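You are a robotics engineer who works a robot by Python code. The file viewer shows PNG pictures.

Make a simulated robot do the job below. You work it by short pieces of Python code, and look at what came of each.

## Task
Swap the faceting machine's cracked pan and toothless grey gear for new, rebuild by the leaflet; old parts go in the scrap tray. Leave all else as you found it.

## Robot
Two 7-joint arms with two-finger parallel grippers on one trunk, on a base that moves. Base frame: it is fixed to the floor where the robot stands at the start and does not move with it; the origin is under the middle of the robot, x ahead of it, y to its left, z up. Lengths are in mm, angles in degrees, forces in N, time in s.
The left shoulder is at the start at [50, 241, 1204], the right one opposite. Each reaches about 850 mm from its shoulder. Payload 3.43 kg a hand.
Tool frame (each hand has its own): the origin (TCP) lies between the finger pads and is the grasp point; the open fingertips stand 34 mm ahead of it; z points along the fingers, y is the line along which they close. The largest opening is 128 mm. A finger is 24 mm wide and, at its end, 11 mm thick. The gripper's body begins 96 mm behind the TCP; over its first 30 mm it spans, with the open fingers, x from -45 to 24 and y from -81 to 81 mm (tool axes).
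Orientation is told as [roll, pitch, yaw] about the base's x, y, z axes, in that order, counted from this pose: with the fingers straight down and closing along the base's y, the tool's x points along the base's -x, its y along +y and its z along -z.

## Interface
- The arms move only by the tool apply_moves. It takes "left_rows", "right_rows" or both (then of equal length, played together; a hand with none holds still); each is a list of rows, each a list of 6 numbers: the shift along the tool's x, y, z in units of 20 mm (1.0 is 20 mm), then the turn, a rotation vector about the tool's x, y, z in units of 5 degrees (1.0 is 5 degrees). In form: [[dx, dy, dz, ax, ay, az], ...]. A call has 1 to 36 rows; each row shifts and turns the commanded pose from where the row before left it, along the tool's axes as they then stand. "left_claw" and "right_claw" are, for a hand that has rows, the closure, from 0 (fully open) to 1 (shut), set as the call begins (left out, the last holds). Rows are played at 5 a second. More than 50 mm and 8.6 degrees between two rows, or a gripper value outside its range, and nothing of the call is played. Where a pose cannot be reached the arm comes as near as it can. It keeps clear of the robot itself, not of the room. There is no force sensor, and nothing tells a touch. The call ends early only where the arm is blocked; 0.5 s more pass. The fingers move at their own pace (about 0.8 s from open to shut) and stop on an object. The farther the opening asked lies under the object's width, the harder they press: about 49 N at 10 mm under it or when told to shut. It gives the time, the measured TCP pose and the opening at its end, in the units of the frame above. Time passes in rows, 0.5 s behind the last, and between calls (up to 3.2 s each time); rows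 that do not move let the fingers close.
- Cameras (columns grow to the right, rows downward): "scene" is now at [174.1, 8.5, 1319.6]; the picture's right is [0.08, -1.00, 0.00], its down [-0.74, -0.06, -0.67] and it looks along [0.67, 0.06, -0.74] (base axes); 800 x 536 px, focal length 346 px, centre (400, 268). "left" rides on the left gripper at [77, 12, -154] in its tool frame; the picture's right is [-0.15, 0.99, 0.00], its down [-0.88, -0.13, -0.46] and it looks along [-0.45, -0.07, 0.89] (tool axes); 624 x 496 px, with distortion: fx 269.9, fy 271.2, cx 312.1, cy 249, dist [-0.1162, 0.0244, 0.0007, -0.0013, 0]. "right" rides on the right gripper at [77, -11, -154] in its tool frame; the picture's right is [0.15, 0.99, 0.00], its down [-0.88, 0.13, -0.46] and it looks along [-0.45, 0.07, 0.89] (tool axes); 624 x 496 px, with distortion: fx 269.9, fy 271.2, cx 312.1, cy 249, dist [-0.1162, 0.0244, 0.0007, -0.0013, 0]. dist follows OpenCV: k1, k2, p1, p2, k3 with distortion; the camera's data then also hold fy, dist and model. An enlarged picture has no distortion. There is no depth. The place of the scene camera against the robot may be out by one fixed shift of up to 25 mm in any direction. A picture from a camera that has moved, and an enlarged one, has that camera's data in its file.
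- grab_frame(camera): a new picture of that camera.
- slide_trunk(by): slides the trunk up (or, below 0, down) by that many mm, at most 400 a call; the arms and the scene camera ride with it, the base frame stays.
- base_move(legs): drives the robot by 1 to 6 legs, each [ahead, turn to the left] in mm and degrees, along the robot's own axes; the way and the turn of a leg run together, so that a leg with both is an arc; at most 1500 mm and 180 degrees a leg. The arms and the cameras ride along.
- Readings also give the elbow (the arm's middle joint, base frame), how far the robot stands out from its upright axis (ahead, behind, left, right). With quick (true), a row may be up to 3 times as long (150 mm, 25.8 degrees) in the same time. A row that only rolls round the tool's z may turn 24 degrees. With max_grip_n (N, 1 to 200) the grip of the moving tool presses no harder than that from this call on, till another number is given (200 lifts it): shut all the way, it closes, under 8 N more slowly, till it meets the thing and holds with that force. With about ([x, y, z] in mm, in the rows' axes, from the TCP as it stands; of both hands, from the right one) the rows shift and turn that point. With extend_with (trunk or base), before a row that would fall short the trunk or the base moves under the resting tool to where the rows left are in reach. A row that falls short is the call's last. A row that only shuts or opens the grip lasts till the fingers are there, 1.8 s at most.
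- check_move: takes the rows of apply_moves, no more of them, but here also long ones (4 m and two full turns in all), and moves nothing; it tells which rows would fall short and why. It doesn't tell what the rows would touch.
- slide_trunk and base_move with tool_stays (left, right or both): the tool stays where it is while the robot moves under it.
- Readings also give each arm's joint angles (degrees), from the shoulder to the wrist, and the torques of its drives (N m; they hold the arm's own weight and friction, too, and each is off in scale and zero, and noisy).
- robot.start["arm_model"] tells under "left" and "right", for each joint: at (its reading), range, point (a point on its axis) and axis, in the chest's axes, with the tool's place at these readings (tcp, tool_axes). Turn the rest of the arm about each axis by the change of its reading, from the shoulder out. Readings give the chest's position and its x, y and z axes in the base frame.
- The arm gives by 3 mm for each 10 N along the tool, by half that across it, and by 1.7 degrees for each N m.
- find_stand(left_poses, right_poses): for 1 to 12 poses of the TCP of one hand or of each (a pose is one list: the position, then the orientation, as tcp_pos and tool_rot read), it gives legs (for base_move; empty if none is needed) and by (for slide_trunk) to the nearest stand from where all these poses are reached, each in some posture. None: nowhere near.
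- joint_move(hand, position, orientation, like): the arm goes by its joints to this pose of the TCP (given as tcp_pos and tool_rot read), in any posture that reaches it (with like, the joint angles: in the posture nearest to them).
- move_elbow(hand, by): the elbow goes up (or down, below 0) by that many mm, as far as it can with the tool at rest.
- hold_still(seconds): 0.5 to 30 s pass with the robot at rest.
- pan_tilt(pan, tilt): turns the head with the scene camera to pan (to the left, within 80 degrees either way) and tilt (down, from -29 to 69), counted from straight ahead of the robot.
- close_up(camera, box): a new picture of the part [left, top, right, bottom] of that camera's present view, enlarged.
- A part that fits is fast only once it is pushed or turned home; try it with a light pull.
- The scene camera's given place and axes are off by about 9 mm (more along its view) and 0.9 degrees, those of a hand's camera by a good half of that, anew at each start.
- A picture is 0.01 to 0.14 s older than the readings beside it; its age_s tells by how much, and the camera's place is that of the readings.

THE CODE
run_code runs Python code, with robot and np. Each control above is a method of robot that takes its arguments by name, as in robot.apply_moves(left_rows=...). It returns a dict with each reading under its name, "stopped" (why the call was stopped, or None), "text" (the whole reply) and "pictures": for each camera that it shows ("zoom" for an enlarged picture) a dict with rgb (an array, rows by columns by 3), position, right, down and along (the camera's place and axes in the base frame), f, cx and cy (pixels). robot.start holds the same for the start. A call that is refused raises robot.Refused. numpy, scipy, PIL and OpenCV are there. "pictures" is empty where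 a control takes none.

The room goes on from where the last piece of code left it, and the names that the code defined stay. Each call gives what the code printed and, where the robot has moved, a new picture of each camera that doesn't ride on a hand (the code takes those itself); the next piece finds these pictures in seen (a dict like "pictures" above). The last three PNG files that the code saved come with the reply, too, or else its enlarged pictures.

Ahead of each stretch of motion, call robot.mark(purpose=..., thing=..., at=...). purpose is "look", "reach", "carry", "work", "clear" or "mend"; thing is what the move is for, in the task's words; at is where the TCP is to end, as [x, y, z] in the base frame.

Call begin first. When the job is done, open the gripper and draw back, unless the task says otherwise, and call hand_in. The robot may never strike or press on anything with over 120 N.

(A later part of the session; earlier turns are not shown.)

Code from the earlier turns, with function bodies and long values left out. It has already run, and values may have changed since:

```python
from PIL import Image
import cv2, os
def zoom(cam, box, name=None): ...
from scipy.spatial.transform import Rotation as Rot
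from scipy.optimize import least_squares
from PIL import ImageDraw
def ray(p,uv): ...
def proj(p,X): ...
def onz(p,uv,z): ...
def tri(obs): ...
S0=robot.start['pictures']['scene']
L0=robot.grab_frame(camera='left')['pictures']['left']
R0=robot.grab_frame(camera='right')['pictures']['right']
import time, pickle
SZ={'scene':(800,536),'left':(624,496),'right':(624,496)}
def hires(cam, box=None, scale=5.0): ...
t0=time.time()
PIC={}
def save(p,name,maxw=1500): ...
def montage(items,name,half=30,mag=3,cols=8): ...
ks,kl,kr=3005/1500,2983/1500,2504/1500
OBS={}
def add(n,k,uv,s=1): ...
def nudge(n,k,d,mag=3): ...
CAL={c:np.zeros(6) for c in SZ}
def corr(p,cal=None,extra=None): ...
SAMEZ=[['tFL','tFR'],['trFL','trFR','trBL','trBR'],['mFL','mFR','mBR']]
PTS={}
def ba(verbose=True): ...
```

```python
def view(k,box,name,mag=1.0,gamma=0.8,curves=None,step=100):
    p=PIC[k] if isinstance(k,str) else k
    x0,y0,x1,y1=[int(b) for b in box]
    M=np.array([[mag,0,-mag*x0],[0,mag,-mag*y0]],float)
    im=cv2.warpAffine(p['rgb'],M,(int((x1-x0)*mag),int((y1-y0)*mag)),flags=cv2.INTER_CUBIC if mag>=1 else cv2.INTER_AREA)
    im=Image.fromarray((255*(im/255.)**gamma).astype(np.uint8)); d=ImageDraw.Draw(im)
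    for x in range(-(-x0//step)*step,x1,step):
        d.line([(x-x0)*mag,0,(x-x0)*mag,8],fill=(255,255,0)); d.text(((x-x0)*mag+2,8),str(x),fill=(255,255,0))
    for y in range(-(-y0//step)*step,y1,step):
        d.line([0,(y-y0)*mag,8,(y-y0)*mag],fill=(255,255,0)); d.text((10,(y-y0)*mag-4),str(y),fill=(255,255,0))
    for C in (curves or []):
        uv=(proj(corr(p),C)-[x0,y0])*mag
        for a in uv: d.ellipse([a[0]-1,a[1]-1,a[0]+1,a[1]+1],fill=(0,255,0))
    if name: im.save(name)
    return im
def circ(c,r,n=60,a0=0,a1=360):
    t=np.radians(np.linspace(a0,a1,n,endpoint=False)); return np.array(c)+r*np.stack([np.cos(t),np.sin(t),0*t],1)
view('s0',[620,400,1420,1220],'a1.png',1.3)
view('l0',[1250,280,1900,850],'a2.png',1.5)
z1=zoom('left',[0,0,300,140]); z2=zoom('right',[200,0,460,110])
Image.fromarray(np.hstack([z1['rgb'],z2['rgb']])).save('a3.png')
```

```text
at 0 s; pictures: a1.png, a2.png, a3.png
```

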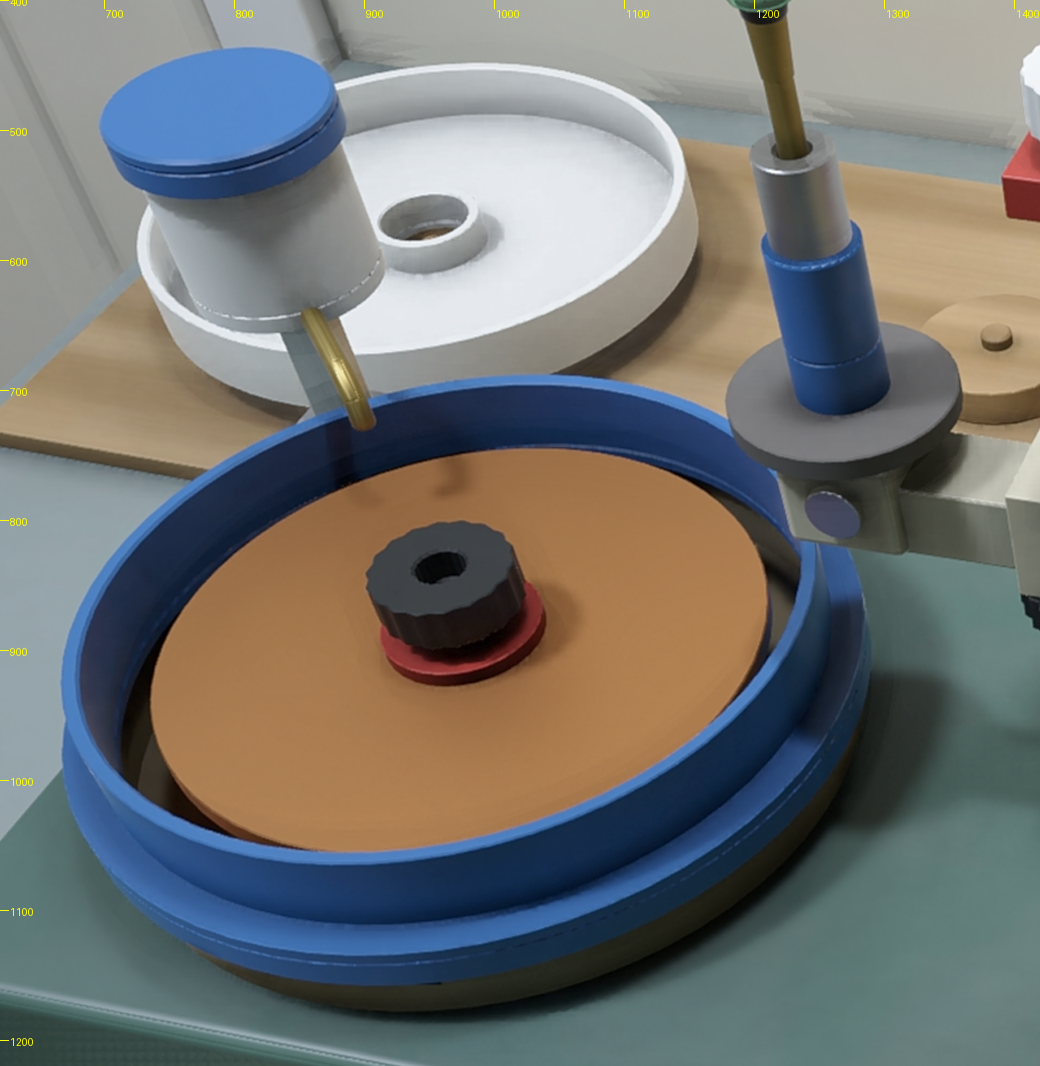

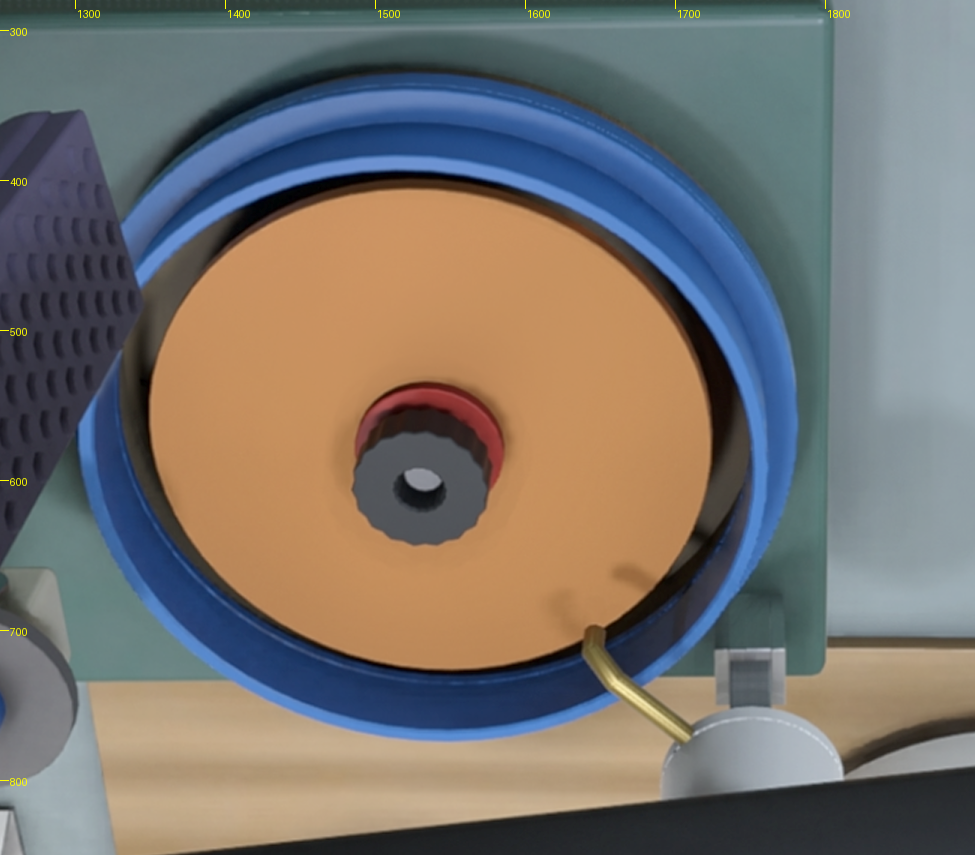

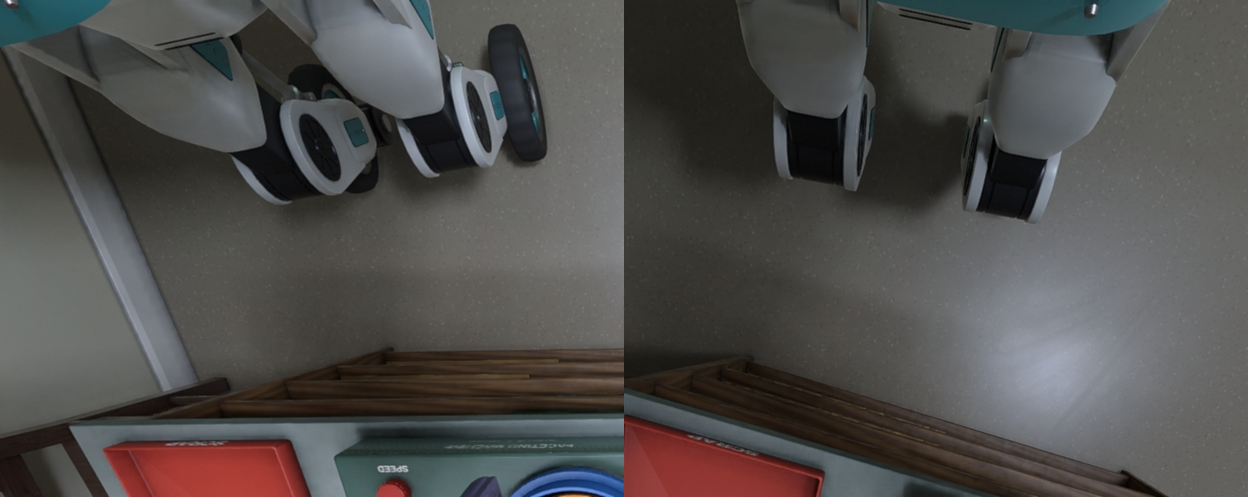

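```python
z1['cam']='left'; z2['cam']='right'
print('knee L',tri([(corr(z1),(455,170)),(corr(z2),(381,213))]),'knee R',tri([(corr(z1),(303,196)),(corr(z2),(190,181))]))
print('wheel',onz(corr(z1),(535,160),100),onz(corr(z1),(505,25),100))
def fitc(obs,c=None,z=None,r=None,x0=None):
    """obs: list of (pic key, Nx2 px); horizontal circle, some of centre, z, r fixed"""
    P=[(corr(PIC[k] if isinstance(k,str) else k),np.array(u,float)) for k,u in obs]
    Rr=[[ray(p,a) for a in u] for p,u in P]; O=np.array([o for R in Rr for o,d in R]); D=np.array([d for R in Rr for o,d in R])
    def un(x):
        x=list(x); cc=c if c is not None else [x.pop(0),x.pop(0)]; zz=z if z is not None else x.pop(0); rr=r if r is not None else x.pop(0); return np.array(cc[:2],float),zz,rr
    def res(x):
        cc,zz,rr=un(x); X=O+D*((zz-O[:,2])/D[:,2])[:,None]; return np.linalg.norm(X[:,:2]-cc,axis=1)-rr
    zz=z if z is not None else (x0 or 900); X=O+D*((zz-O[:,2])/D[:,2])[:,None]; m=X[:,:2].mean(0)
    x=([] if c is not None else list(m))+([] if z is not None else [zz])+([] if r is not None else [np.linalg.norm(X[:,:2]-m,axis=1).mean()])
    s=least_squares(res,x); cc,zz,rr=un(s.x); return np.r_[cc,zz],round(float(rr),2),round(float(np.sqrt(np.mean(s.fun**2))),2)
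A=lambda pts,o,m:np.array(pts,float)/m+o
s=lambda pts:('s0',A(pts,[620,400],1.3)); l=lambda pts:('l0',A(pts,[1250,280],1.5))
print('ring top out',fitc([s([(62,670),(520,375),(370,864),(815,545),(200,466),(700,766)]),l([(420,156),(79,430),(440,741),(767,460),(680,640),(200,660)])]))
print('ring top in',fitc([s([(76,670),(520,386),(370,852),(803,545)]),l([(420,171),(94,430),(440,729),(753,460)])]))
print('lap',fitc([s([(151,700),(540,448),(767,595),(330,480),(690,480),(230,815)]),l([(410,188),(150,410),(450,669),(711,440),(600,627)])]))
c=fitc([s([(62,670),(520,375),(370,864),(815,545),(200,466),(700,766)]),l([(420,156),(79,430),(440,741),(767,460),(680,640),(200,660)])])[0]
print('ring flange top',fitc([s([(400,956),(700,850),(200,905),(862,620)]),l([(420,89),(650,160),(785,400),(200,160)])],c=c))
print('ring wall foot',fitc([s([(400,925),(700,818),(200,878),(828,630)]),l([(420,122),(650,203),(220,180)])],c=c))
print('ring bottom',fitc([s([(400,985),(700,885),(200,937),(870,660)]),l([(420,73),(797,400),(650,140)])],c=c))
print('pan bottom',fitc([s([(400,1011),(700,922),(250,980),(830,790)]),l([(430,69),(600,108)])],c=c))
print('washer',fitc([s([(381,632),(450,673),(544,615),(510,657)]),l([(430,389),(503,445),(356,440)])],c=c))
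print('nut top',fitc([s([(366,580),(450,521),(519,555),(430,614)]),l([(352,485),(425,546),(488,492),(420,432)])]))
print('lid top',fitc([s([(101,120),(250,47),(336,85),(200,164)])],r=25.5,x0=1000))
print('new pan rim',fitc([s([(137,245),(490,63),(687,170),(370,354),(600,285)])],z=830))
print('new pan hub',fitc([s([(376,225),(437,194),(481,213),(425,248)])],z=815))
print('gear',fitc([s([(726,405),(961,385),(835,462),(900,324)])],x0=980,r=28))
```

```text
knee L (array([132.7, 129.6, 439.9]), [2.1, 2.1]) knee R (array([ 128.3, -139.6,  414.4]), [1.3, 1.3])
wheel [ 75.2 201.7 100. ] [-139.8  197.   100. ]
ring top out (array([593.4, 291.3, 913.6]), 92.09, 1.94)
ring top in (array([595.1, 292.2, 911.9]), 88.0, 0.52)
lap (array([593.9, 292.2, 901.4]), 76.16, 1.32)
ring flange top (array([593.4, 291.3, 890.6]), 98.28, 1.98)
ring wall foot (array([593.4, 291.3, 891.3]), 90.21, 0.96)
ring bottom (array([593.4, 291.3, 883.4]), 101.13, 1.36)
pan bottom (array([593.4, 291.3, 865.5]), 95.57, 0.73)
washer (array([593.4, 291.3, 904.2]), 19.88, 0.99)
nut top (array([595.8, 291.8, 920.9]), 18.04, 0.32)
lid top (array([ 633.5,  325.6, 1026. ]), 25.5, 0.08)
new pan rim (array([892.7, 441.3, 830. ]), 97.68, 0.29)
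new pan hub (array([900.1, 444.9, 815. ]), 18.85, 0.39)
gear (array([617. , 185.6, 968.5]), 28.0, 0.03)
at 0 s; pictures: none, as the robot has not moved
```

```python
TH=np.radians(-7.5); U=np.array([np.cos(TH),np.sin(TH),0]); V=np.array([-np.sin(TH),np.cos(TH),0]); Z=np.array([0,0,1.]); O0=np.array([594.,292.,0])
def W(u,v,z): return O0+u*U+v*V+z*Z
def Mf(X): X=np.array(X,float)-O0; return np.stack([X@U,X@V,X@Z],-1)
S0['cam']='scene'; L0['cam']='left'; R0['cam']='right'
print('room corner',Mf(onz(corr(S0),(65,275),0)), 'origin',Mf([0,0,0]))
print('hip pin?',[onz(corr(z2),(468,12),z) for z in (800,900,1000)], [onz(corr(z2),(470,35),z) for z in (800,900,1000)])
print([onz(corr(z1),(12,5),z) for z in (800,900,1000)],[onz(corr(z1),(50,35),z) for z in (800,900,1000)])
p=corr(PIC['r0'])
print('new gear',Mf(onz(p,np.array([745,568])*kr,796)),'holder',Mf(onz(corr(PIC['s0']),A([997,333],[620,400],1.3),818)))
print('board right front',Mf(onz(p,np.array([806,586])*kr,800)),'leaflet foot',Mf(onz(p,np.array([750,618])*kr,793)),Mf(onz(p,np.array([345,527])*kr,793)))
print('board back',Mf(onz(corr(PIC['s0']),A([850,163],[620,400],1.3),800)))
for n in PTS: print(n,Mf(PTS[n]))
f=robot.find_stand(left_poses=[list(W(276,187,838))+[0,0,-7.5],list(W(0,0,900))+[0,0,-7.5]],right_poses=[list(W(20,-470,835))+[0,0,-7.5],list(W(160,-235,828))+[0,0,-7.5]])
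print(f)
```

```text
room corner [ 365.1 1487.9    0. ] origin [-550.8 -367.     0. ]
hip pin? [array([ 57. , 114.3, 800. ]), array([ 96.2,  94. , 900. ]), array([ 135.4,   73.8, 1000. ])] [array([ 69.4, 119.8, 800. ]), array([106.5,  98.7, 900. ]), array([ 143.7,   77.5, 1000. ])]
[array([  38.6, -102.5,  800. ]), array([ 87.9, -12.7, 900. ]), array([ 137.1,   77.1, 1000. ])] [array([ 60.8, -83.5, 800. ]), array([106.2,   3. , 900. ]), array([ 151.5,   89.5, 1000. ])]
new gear [ 163.1 -207.   796. ] holder [261.3 -44.  818. ]
board right front [ 164.3 -148.   800. ] leaflet foot [ 219.8 -185.4  793. ] [ 221.  -564.2  793. ]
board back [381.   62.6 800. ]
tFL [-128.   313.9  791.2]
tFR [-127.8 -635.5  791.1]
speed [ -67.5 -207.5  881.4]
nut [  0.9   0.2 921.8]
white [  26.5 -177.3 1068.7]
yellow [  26.3 -227.8 1068. ]
bFL [149.1 296.9 799.9]
trFL [-107.4 -365.9  820.9]
trFR [-107.1 -573.6  820.9]
trBL [ 177.4 -365.7  820.9]
trBR [ 178.  -573.1  821. ]
mFL [-107.2  109.9  859.4]
mFR [-107.1 -270.6  859.5]
mBR [ 110.1 -270.6  859.5]
{'stopped': None, 'text': 'legs: None\nby: None', 'legs': None, 'by': None, 'pictures': {}}
at 0 s; pictures: scene
```

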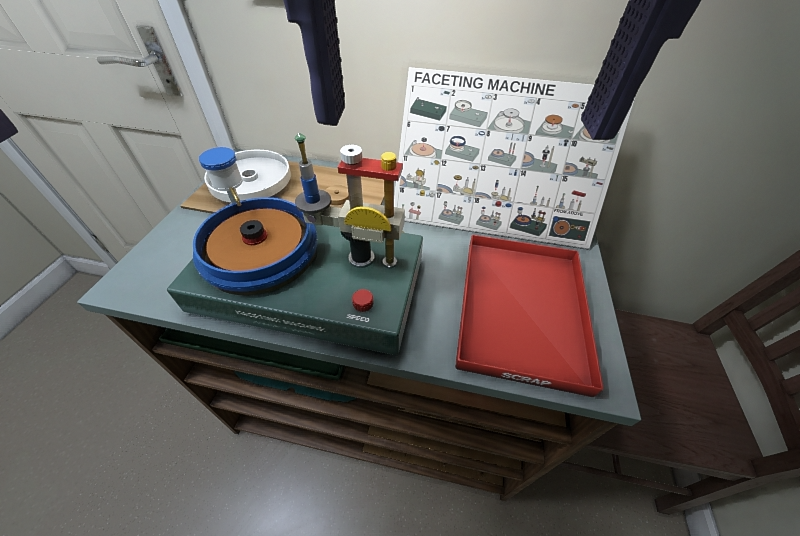

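```python
AM=robot.start['arm_model']
R00=np.array([[-1,0,0],[0,1,0],[0,0,-1.]])
def rpy2R(r): return Rot.from_euler('xyz',r,degrees=True).as_matrix()@R00
def R2rpy(R): return Rot.from_matrix(R@R00.T).as_euler('xyz',degrees=True)
def RM(roll=0,pitch=0,yaw=0): return rpy2R([roll,pitch,yaw-7.5])   # orientation told in the machine's frame
def fk(h,q,full=False):
    m=AM[h]; R=np.eye(3); t=np.zeros(3); P=[];Ax=[]
    for i in range(7):
        a=np.array(m['axis'][i]); a=a/np.linalg.norm(a); p=np.array(m['point'][i])
        P.append(R@p+t); Ax.append(R@a)
        Ri=Rot.from_rotvec(a*np.radians(q[i]-m['at'][i])).as_matrix()
        t=R@(p-Ri@p)+t; R=R@Ri
    X=R@np.array(m['tcp'])+t; Rt=R@np.array(m['tool_axes']).T
    return (X,Rt,np.array(P),np.array(Ax)) if full else (X,Rt)
def ik(h,X,R,chest,q0=None,tries=1):
    cp,cR=chest; Xc=cR.T@(np.array(X)-cp); Rc=cR.T@R; rg=np.array(AM[h]['range']); out=[]
    for t in range(tries):
        qs=np.array(q0 if q0 is not None else AM[h]['at'],float) if t==0 else rg[:,0]+np.random.rand(7)*(rg[:,1]-rg[:,0])
        qs=np.clip(qs,rg[:,0]+1.01,rg[:,1]-1.01)
        def res(q):
            x,r=fk(h,q); return np.r_[x-Xc,Rot.from_matrix(r@Rc.T).as_rotvec()*300,(q-qs)*0.003]
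        s=least_squares(res,qs,bounds=(rg[:,0]+1,rg[:,1]-1),max_nfev=60)
        out.append((round(float(np.linalg.norm(s.fun[:6])),1),s.x))
    return out[0] if tries==1 else sorted(out,key=lambda a:a[0])
print(rpy2R(robot.start['left_tool_rot']).round(4).tolist(), AM['left']['tool_axes'])
ch=(W(-365,-60,1203.5),Rot.from_euler('z',-7.5,degrees=True).as_matrix())
for h,n,X,R in [('left','newpan',W(276,187,838),RM()),('left','newpan tilt',W(270,187,838),RM(0,-10,0)),('left','spindle',W(0,0,900),RM()),('left','tank side',W(80,100,975),RM(0,-90,-74)),('left','lap side',W(0,95,900),RM(-90,0,0)),
   ('left','lap park',W(-50,360,800),RM(-90,0,0)),('right','tray',W(20,-470,835),RM()),('right','gear',W(163,-207,828),RM()),('right','spindle',W(0,0,900),RM()),('right','chuck',W(26,-105,1100),RM())]:
    e,q=ik(h,X,R,ch); print(h,n,e,q,Mf(ch[0]+ch[1]@fk(h,q,True)[2][3]))
print(robot.find_stand(left_poses=[list(W(276,187,838))+[0,0,-7.5]])['text'])
```

```text
[[-1.0, -0.0018, 0.0035], [-0.0017, 1.0, 0.0018], [-0.0035, 0.0017, -1.0]] [[-1.0, -0.0024, -0.001], [-0.0024, 1.0, -0.0003], [0.001, -0.0003, -1.0]]
left newpan 120.3 [-65.  146.   32.6  83.9 120.1 -42.4  29.4] [ -69.5  345.5 1299.3]
left newpan tilt 95.4 [-65.  146.   31.4  87.5 110.4 -34.7  38. ] [ -69.6  345.8 1299. ]
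left spindle 71.5 [-65.  146.   53.9 125.   95.2 -53.9  83.3] [ -68.9  341.1 1305.2]
left tank side 0.0 [  4.2  43.4 -12.2  98.9 131.9 -59.1 -87.3] [-278.7  391.1  977.5]
left lap side 0.0 [  5.6  48.  -27.4  89.2 141.6 -72.7 -16. ] [-276.3  405.4  992.1]
left lap park 30.4 [  25.6   53.8  -64.7   27.6  163.  -114.   -51.6] [-221.8  420.6 1028.9]
right tray 0.0 [  77.5   76.9 -100.4  106.3   80.5  -69.2   31.4] [-228.6 -598.6 1180.7]
right gear 0.0 [ 76.7  26.2 -94.9  75.5  80.9 -76.7  50.8] [ -36.2 -420.3 1136. ]
right spindle 0.0 [ 85.4   3.1 -97.5  95.2  84.7 -82.7  92.8] [  -5.6 -297.9 1176.1]
right chuck 0.0 [ 102.    20.9  -79.4  102.   104.4 -102.    83.6] [ -25.8 -393.5 1269. ]
legs: [[0.0, 63.4], [335.4, 0.0], [0.0, -123.4]]
by: -100.0
at 0 s; pictures: scene
```

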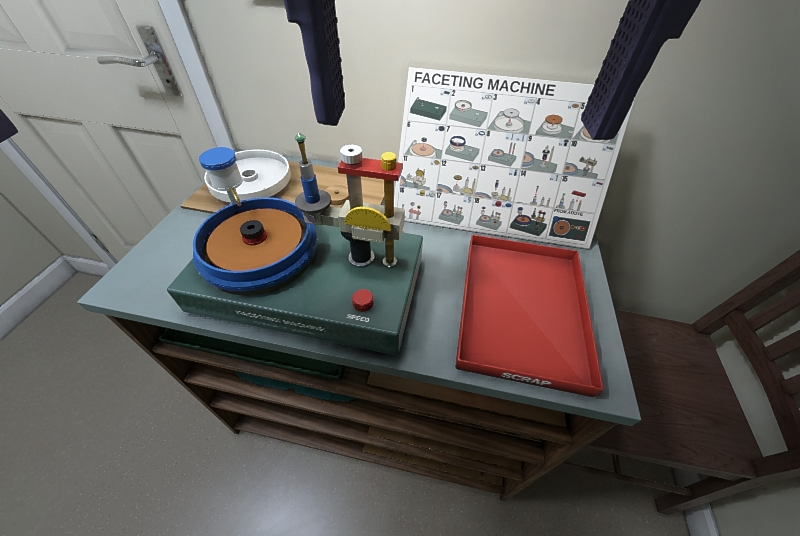

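```python
np.random.seed(1)
for h,n,X,R in [('left','newpan',W(276,187,838),RM()),('left','newpan tilt',W(270,187,838),RM(0,-10,0)),('left','spindle',W(0,0,900),RM()),('left','tank side',W(80,100,975),RM(0,-90,-74)),('left','lap side',W(0,95,900),RM(-90,0,0)),
   ('left','lap park',W(-50,360,800),RM(-90,0,0))]:
    print(n)
    for e,q in ik(h,X,R,ch,tries=8)[:5]: print('  ',e,q,Mf(ch[0]+ch[1]@fk(h,q,True)[2][3]))
```

```text
newpan
   0.0 [  83.2   10.8 -118.6   23.7  -64.7   72.2 -169.4] [ -10.6  222.2 1157.5]
   0.0 [ 69.3   8.9 -44.8  23.8  44.4 -86.2   8.1] [ -21.4  215.1 1108. ]
   0.0 [ 79.  -11.1  96.8  23.8  86.3  76.6 167.1] [ -13.1  141.3 1142.5]
   0.0 [ 71.9  10.8 -60.8  23.8  59.8 -83.6  10.1] [ -19.4  222.2 1117.4]
   120.3 [-65.  146.   32.6  83.9 120.1 -42.4  29.4] [ -69.5  345.5 1299.3]
newpan tilt
   0.0 [ 58.5 -19.9  47.5  54.7 -45.  -85.2 -21.8] [ -55.2   89.7 1060. ]
   0.0 [ 56.5 -18.   41.6  54.7 -39.9 -87.1 -19.7] [ -57.5   98.1 1051. ]
   0.0 [ 61.3 -22.   55.2  54.7 128.6  82.6 155.9] [ -52.    80.4 1072.6]
   0.0 [  83.9   26.5 -107.1   54.7   91.9  -61.9   30. ] [ -31.3  302.2 1167.3]
   0.0 [ 98.3 -15.2 146.   54.7  50.4  45.8 156.2] [ -13.7  110.9 1230.6]
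spindle
   0.0 [ 118.5    9.7 -133.6  113.1  -72.6   46.5  -94.9] [ -37.8  219.2 1338.2]
   0.0 [  79.5   25.9  -91.7  113.1 -101.2   88.   -92.5] [ -32.4  298.5 1150.4]
   0.0 [ 69.3  25.3 -80.9 113.1  72.8 -97.1  85.2] [ -43.8  295.8 1104.6]
   0.0 [ 121.4    6.8 -136.9  113.1  -68.4   42.4  -96.9] [ -43.4  204.1 1352.4]
   71.5 [-65.  146.   53.9 125.   95.2 -53.9  83.3] [ -68.9  341.1 1305.2]
tank side
   0.0 [  4.2  43.4 -12.2  98.9 131.9 -59.1 -87.3] [-278.7  391.1  977.5]
   0.0 [  19.8   61.6  -43.1   98.9  163.   -47.6 -109.5] [-247.4  447.5 1058.6]
   0.0 [ 21.4  62.4 -45.5  98.9 -15.1  47.3  69. ] [-245.   449.3 1063.2]
   0.0 [ 53.8  68.4 -88.2  98.9  11.5  46.8  48.5] [-207.3  461.9 1125.6]
   0.0 [  75.6   66.6 -115.9   98.9 -153.9  -49.6 -142.6] [-181.8  458.4 1160.3]
lap side
   0.0 [  5.6  48.  -27.4  89.2 141.6 -72.7 -16. ] [-276.3  405.4  992.1]
   0.0 [ -0.   35.5  -9.8  89.2 126.  -82.5  -6.4] [-295.3  358.6  949.4]
   0.0 [ 23.7  59.5 -58.6  89.2 -16.9  65.1 148.7] [-236.5  439.7 1050.3]
   0.0 [  75.7   56.7 -132.6   89.2 -156.2  -66.9  -61.7] [-141.4  432.1 1145.3]
   0.0 [  1.3  40.2 -15.7  89.2 131.4 -78.6  -9.5] [-290.1  377.2  963.9]
lap park
   30.4 [  25.6   53.8  -64.7   27.6  163.  -114.   -51.6] [-221.8  420.6 1028.9]
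   30.4 [  25.6   53.8  -64.7   27.6  163.  -114.   -51.6] [-221.8  420.6 1028.9]
   30.4 [  41.    53.8 -115.3   27.6 -163.  -114.   -61.8] [-191.9  420.6 1048.6]
   94.0 [169.  110.3 146.   63.  -13.5  94.3 129.4] [-321.2  468.1 1084.7]
   94.0 [169.  110.2 146.   63.  -13.5  94.3 129.4] [-321.2  468.1 1084.7]
at 0 s; pictures: none, as the robot has not moved
```

```python
robot.mark(purpose='look',thing='way to the faceting machine',at=[402,401,1209])
r=robot.pan_tilt(pan=80,tilt=25); print(r['text'])
```

```text
time_s: 1.9
left_tcp_pos: [402.3, 400.7, 1209.4]
left_tool_rot: [0.1, -0.2, 0.1]
left_width: 128.2
left_joint angles: [-13.1, 130.0, 25.9, 91.0, 129.2, -96.4, 17.4]
left_joint torques: [9.49, 8.43, 4.07, -3.47, 0.01, -0.02, 0.01]
left_elbow: [114.4, 474.8, 1399.4]
right_tcp_pos: [372.7, 3.2, 1255.2]
right_tool_rot: [0.1, -0.1, 0.0]
right_width: 128.0
right_joint angles: [118.4, 6.8, -71.4, 78.8, 116.0, -114.8, 82.5]
right_joint torques: [11.13, 2.21, 5.37, -2.32, 0.05, -0.03, 0.14]
right_elbow: [319.6, -258.9, 1357.0]
trunk travel left (down, up): [-375.0, 26.0]
robot x, y, heading: [2.1, 0.9, 0.1]
stands out: [447.0, 280.0, 544.0, 325.0]
chest position: [0.0, 0.8, 1203.5]
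chest axes: [[1.0, 0.0, 0.0], [0.0, 1.0, 0.0], [0.0, 0.0, 1.0]]
head pan, tilt: [80.1, 25.0]
at 2 s; pictures: scene
```

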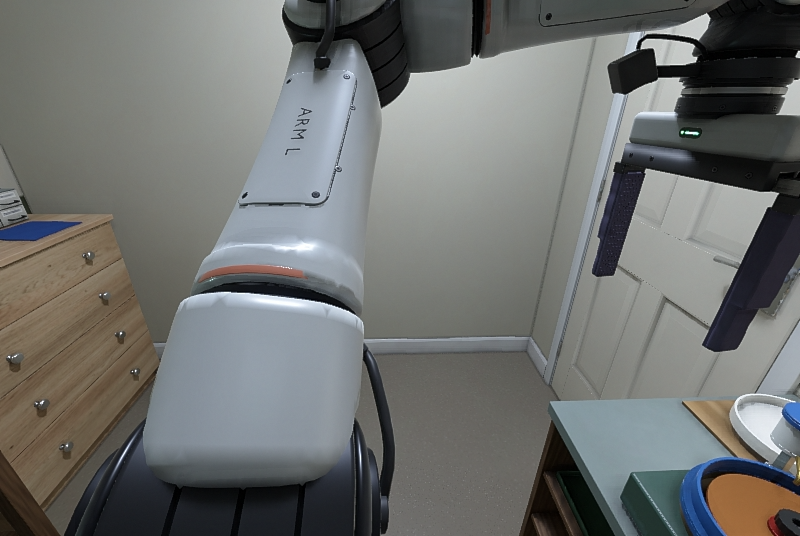

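```python
p=seen['scene']; p['cam']='scene'
for uv in [(158,380),(45,512),(530,351)]: print(uv,onz(p,uv,0),Mf(onz(p,uv,0)))
X=onz(p,(158,380),0); o,d=ray(p,(113,216)); t=np.linalg.norm(X[:2]-o[:2])/np.linalg.norm(d[:2]); print('top',o+t*d)
for z in (800,1000): print([onz(p,uv,z) for uv in [(0,460),(40,536)]])
PIC['s0b']=hires('scene',[530,0,800,536],4)
save(PIC['s0b'],'a1.png',700)
print(np.array([p['position'],p['right']*1000,p['down']*1000,p['along']*1000]))
```

```text
(158, 380) [-970.1 1801.2    0. ] [-1747.7  1292.1     0. ]
(45, 512) [-1073.9  1123.1     0. ] [-1762.2   606.3     0. ]
(530, 351) [1179.2 1678.2    0. ] [ 399.3 1450.8    0. ]
top [-919.  1832.5  921.4]
[array([-534.1,  651.2,  800. ]), array([-373.9,  501.8,  800. ])]
[array([-312.9,  465.1, 1000. ]), array([-209.3,  368.5, 1000. ])]
[[  91.9  124.4 1366.1]
 [ 985.  -172.7    0. ]
 [ -72.9 -416.  -906.4]
 [ 156.5  892.8 -422.4]]
at 2 s; pictures: a1.png
```

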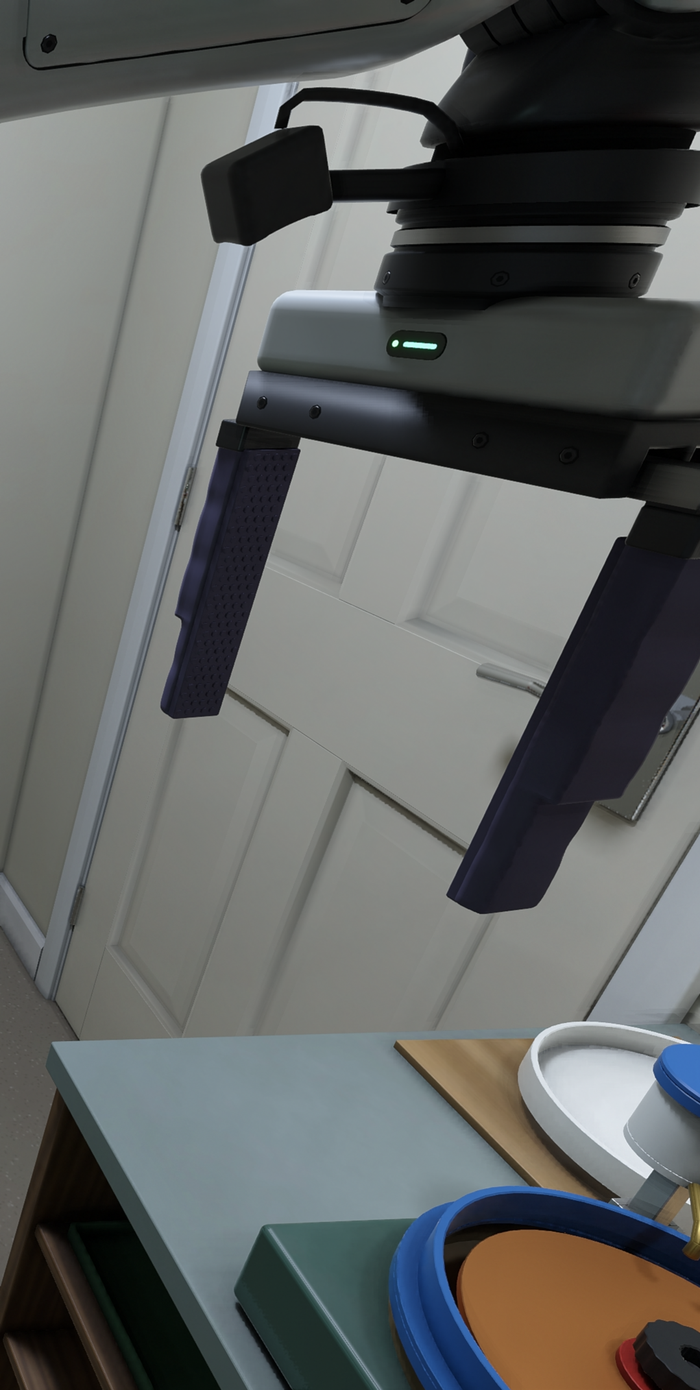

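```python
def simlegs(legs,x=0,y=0,h=0):
    out=[]
    for a,t in legs:
        for i in range(20):
            h+=t/40; x+=a/20*np.cos(np.radians(h)); y+=a/20*np.sin(np.radians(h)); h+=t/40; out.append((x,y,h))
    return np.array(out)
tgt=W(-375,-50,0)
def mk(x): return [[20,x[0]],[x[1],0],[110,-7.5-x[0]],[45,0]]
s_=least_squares(lambda x:simlegs(mk(x))[-1,:2]-tgt[:2],[65,200]); legs=[[round(float(a),1),round(float(b),1)] for a,b in mk(s_.x)]
print(legs)
T=simlegs(legs); worst=-1e9
for x,y,h in T:
    Rz=Rot.from_euler('z',h,degrees=True).as_matrix()
    for c in [(160,-200,0),(105,-240,0),(-280,-200,0),(160,200,0)]:
        worst=max(worst,Mf(Rz@np.array(c)+[x,y,0])[0])
print('nearest to table edge',-128-worst)
robot.mark(purpose='reach',thing='faceting machine',at=[float(v) for v in W(77,350,1209)])
r=robot.base_move(legs=legs); print(r['stopped'])
r=robot.pan_tilt(pan=8,tilt=56); print(r['text'])
```

```text
[[20.0, 73.0], [242.0, 0.0], [110.0, -80.5], [45.0, 0.0]]
nearest to table edge 87.19302909816577
stopped in leg 4: the robot was blocked (the scanner: something stands in the base's way); the commanded pose is now the measured one
time_s: 14.5
left_tcp_pos: [643.9, 639.4, 1210.2]
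left_tool_rot: [0.1, -0.2, -7.3]
left_width: 128.2
left_joint angles: [-13.0, 130.0, 25.9, 91.1, 129.2, -96.4, 17.4]
left_joint torques: [9.62, 8.44, 3.78, -3.37, 0.03, -0.04, -0.03]
left_elbow: [369.3, 750.1, 1399.3]
right_tcp_pos: [564.7, 250.2, 1255.4]
right_tool_rot: [0.0, -0.2, -7.4]
right_width: 128.0
right_joint angles: [118.4, 6.9, -71.4, 79.0, 116.0, -114.8, 82.6]
right_joint torques: [10.98, 2.26, 5.34, -2.49, 0.02, -0.03, 0.17]
right_elbow: [478.4, -3.7, 1357.3]
trunk travel left (down, up): [-375.0, 26.0]
robot x, y, heading: [194.7, 294.8, -7.4]
stands out: [447.0, 280.0, 544.0, 325.0]
chest position: [194.5, 294.5, 1203.8]
chest axes: [[0.9917, -0.1285, 0.0], [0.1285, 0.9917, 0.0], [0.0, 0.0, 1.0]]
head pan, tilt: [8.0, 56.1]
at 15 s; pictures: scene
```

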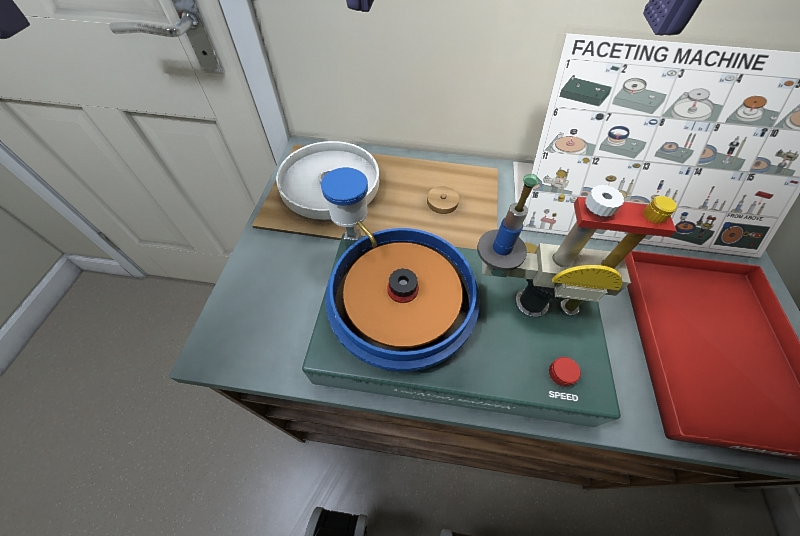

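```python
LAST=r
print(Mf(r['chest position']))
PIC['s1']=hires('scene',[160,20,800,470]); PIC['l1']=hires('left',[10,60,480,330]); PIC['r1']=hires('right',[10,60,580,360])
for k in ('s1','l1','r1'): print(k,PIC[k]['rgb'].shape, PIC[k]['rgb'].shape[1]/1500)
save(PIC['s1'],'a1.png'); save(PIC['l1'],'a2.png'); save(PIC['r1'],'a3.png')
```

```text
[-396.4  -49.7 1203.8]
s1 (2250, 3202, 3) 2.1346666666666665
l1 (1587, 2691, 3) 1.794
r1 (1762, 3302, 3) 2.2013333333333334
at 15 s; pictures: a1.png, a2.png, a3.png
```

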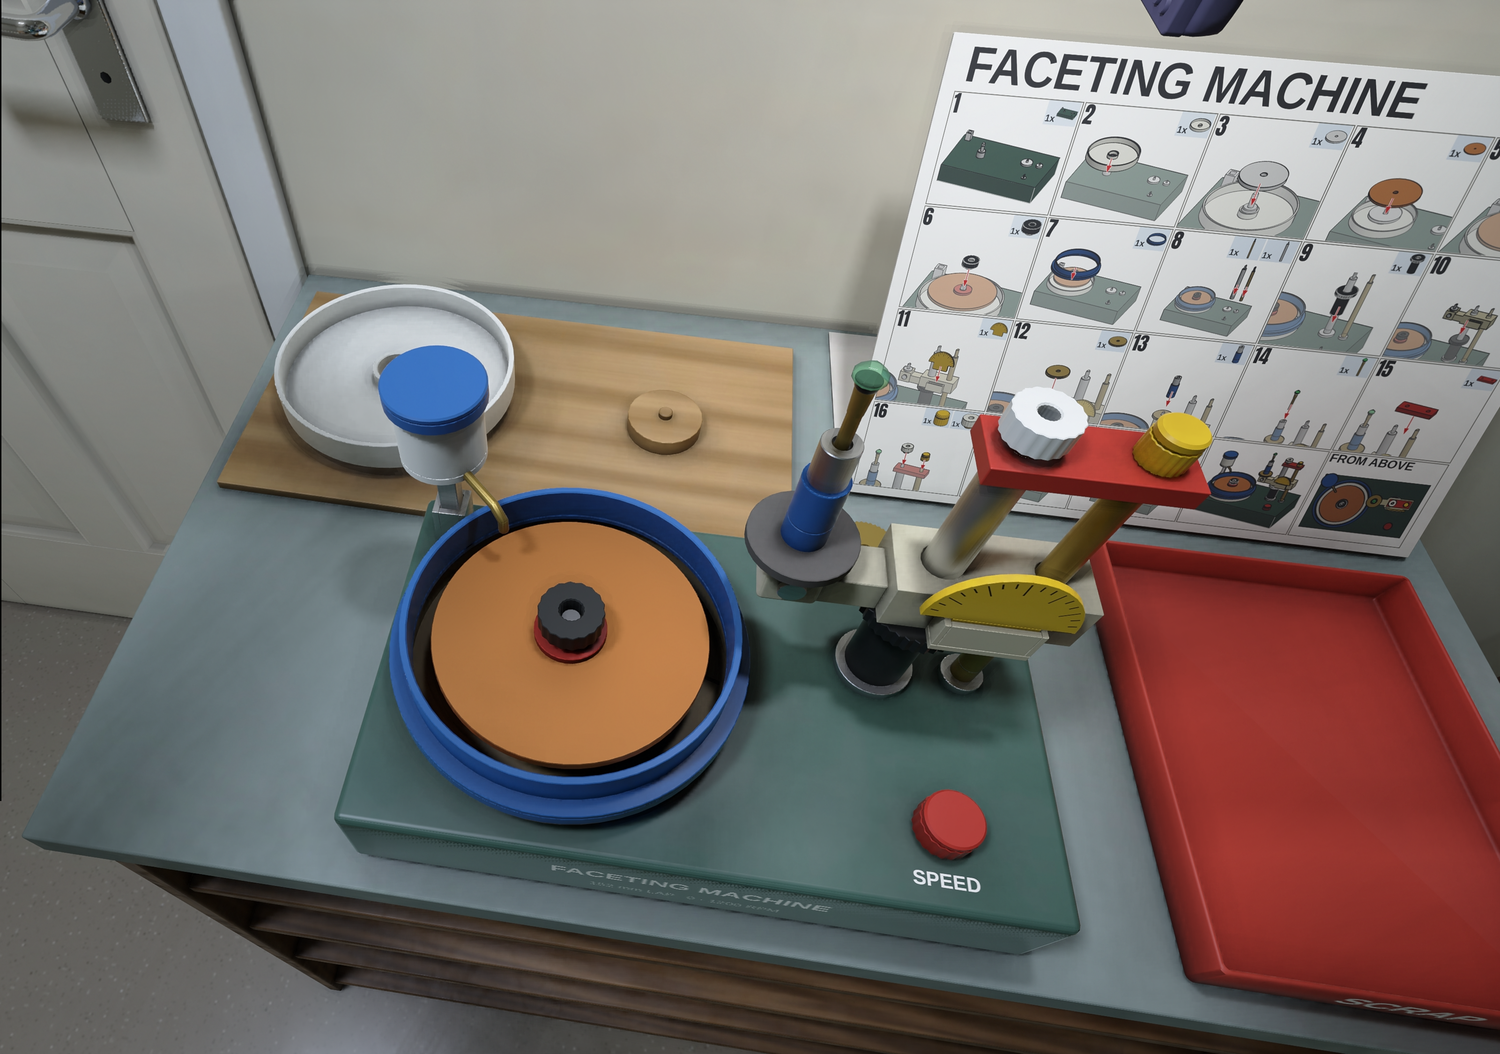

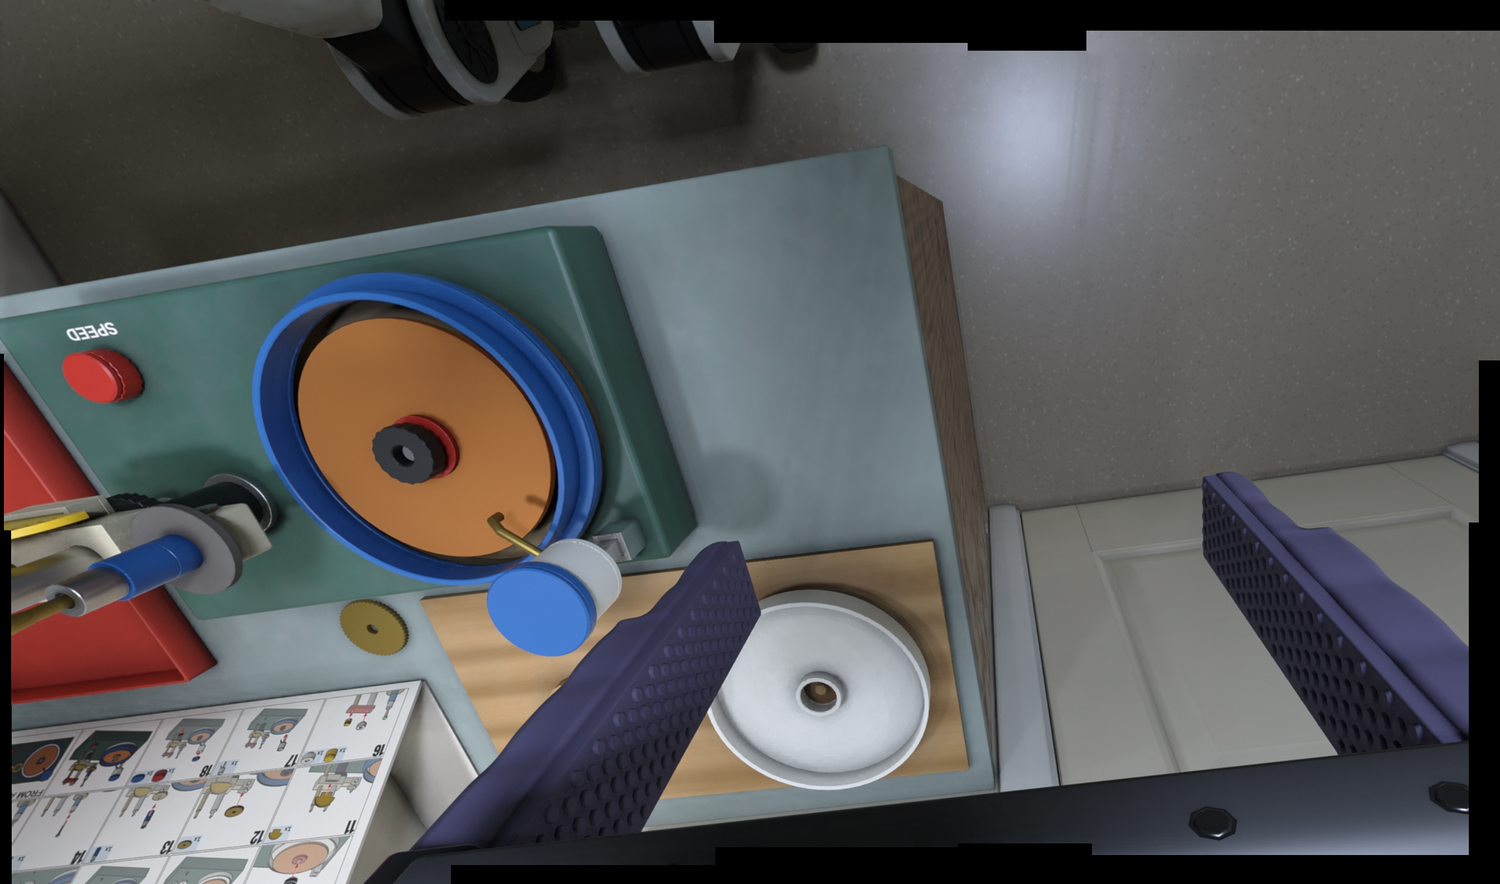

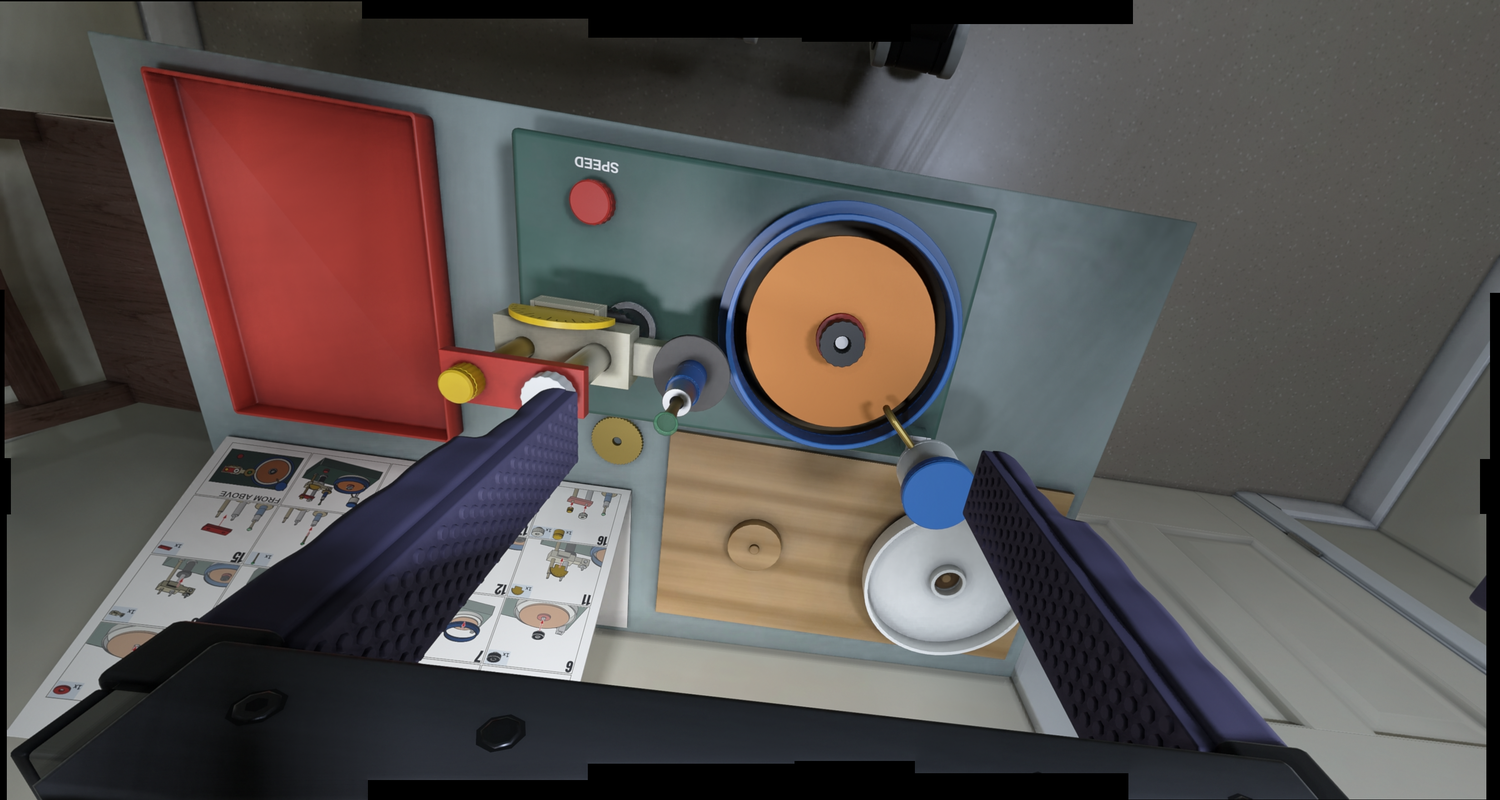

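```python
k1,k2,k3=3202/1500,2691/1500,3302/1500
NEW=[('tFL','s1',(23,835)),('tFL','l1',(888,146)),('tFL','r1',(1197,223)),('tFR','r1',(89,33)),
('nut','s1',(571,608)),('nut','l1',(404,455)),('nut','r1',(842,345)),
('spin','s1',(571,615)),('spin','l1',(407,453)),('spin','r1',(842,342)),
('white','s1',(1049,411)),('yellow','s1',(1185,431)),('yellow','r1',(456,385)),
('bFL','s1',(218,483)),('bFL','l1',(933,542)),('bFL','r1',(1075,493)),
('bBR','s1',(793,349)),('bBR','r1',(656,610)),('bFR','l1',(421,601)),('bFR','r1',(670,433)),
('bBL','s1',(317,293)),('bBL','l1',(969,767)),('bBL','r1',(1007,658)),
('peg','s1',(665,412)),('peg','r1',(753,550)),('gear','l1',(372,630)),('gear','r1',(617,441)),
('ppeg','l1',(821,690)),('ppeg','r1',(946,581)),
('mFL','s1',(336,820)),('mFL','l1',(550,227)),('mFL','r1',(995,211)),('mFR','s1',(1078,930)),('mFR','r1',(514,131)),
('lfBL','l1',(421,683)),('lfBL','r1',(630,490)),('lfBR','s1',(1407,555)),('lfBR','r1',(230,437)),('lfTL','s1',(954,32))]
for n,k,uv in NEW: add(n,k,uv,{'s1':k1,'l1':k2,'r1':k3}[k])
EX=[('spin','l0',(1532,599),1),('peg','s0',A([997,333],[620,400],1.3),1),('bFR','r0',(806,586),kr),('lfBL','r0',(750,618),kr),('lfBR','s0',(1323,469),ks),('lfTL','s0',(874,19),ks)]
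for n,k,uv,sc in EX: add(n,k,uv,sc)
IT=[(n,k) for n,k,_ in NEW]+[(n,k) for n,k,_,_ in EX]
montage([(k,OBS[n][k],n+' '+k) for n,k in IT],'a1.png')
```

```text
at 15 s; pictures: a1.png
```

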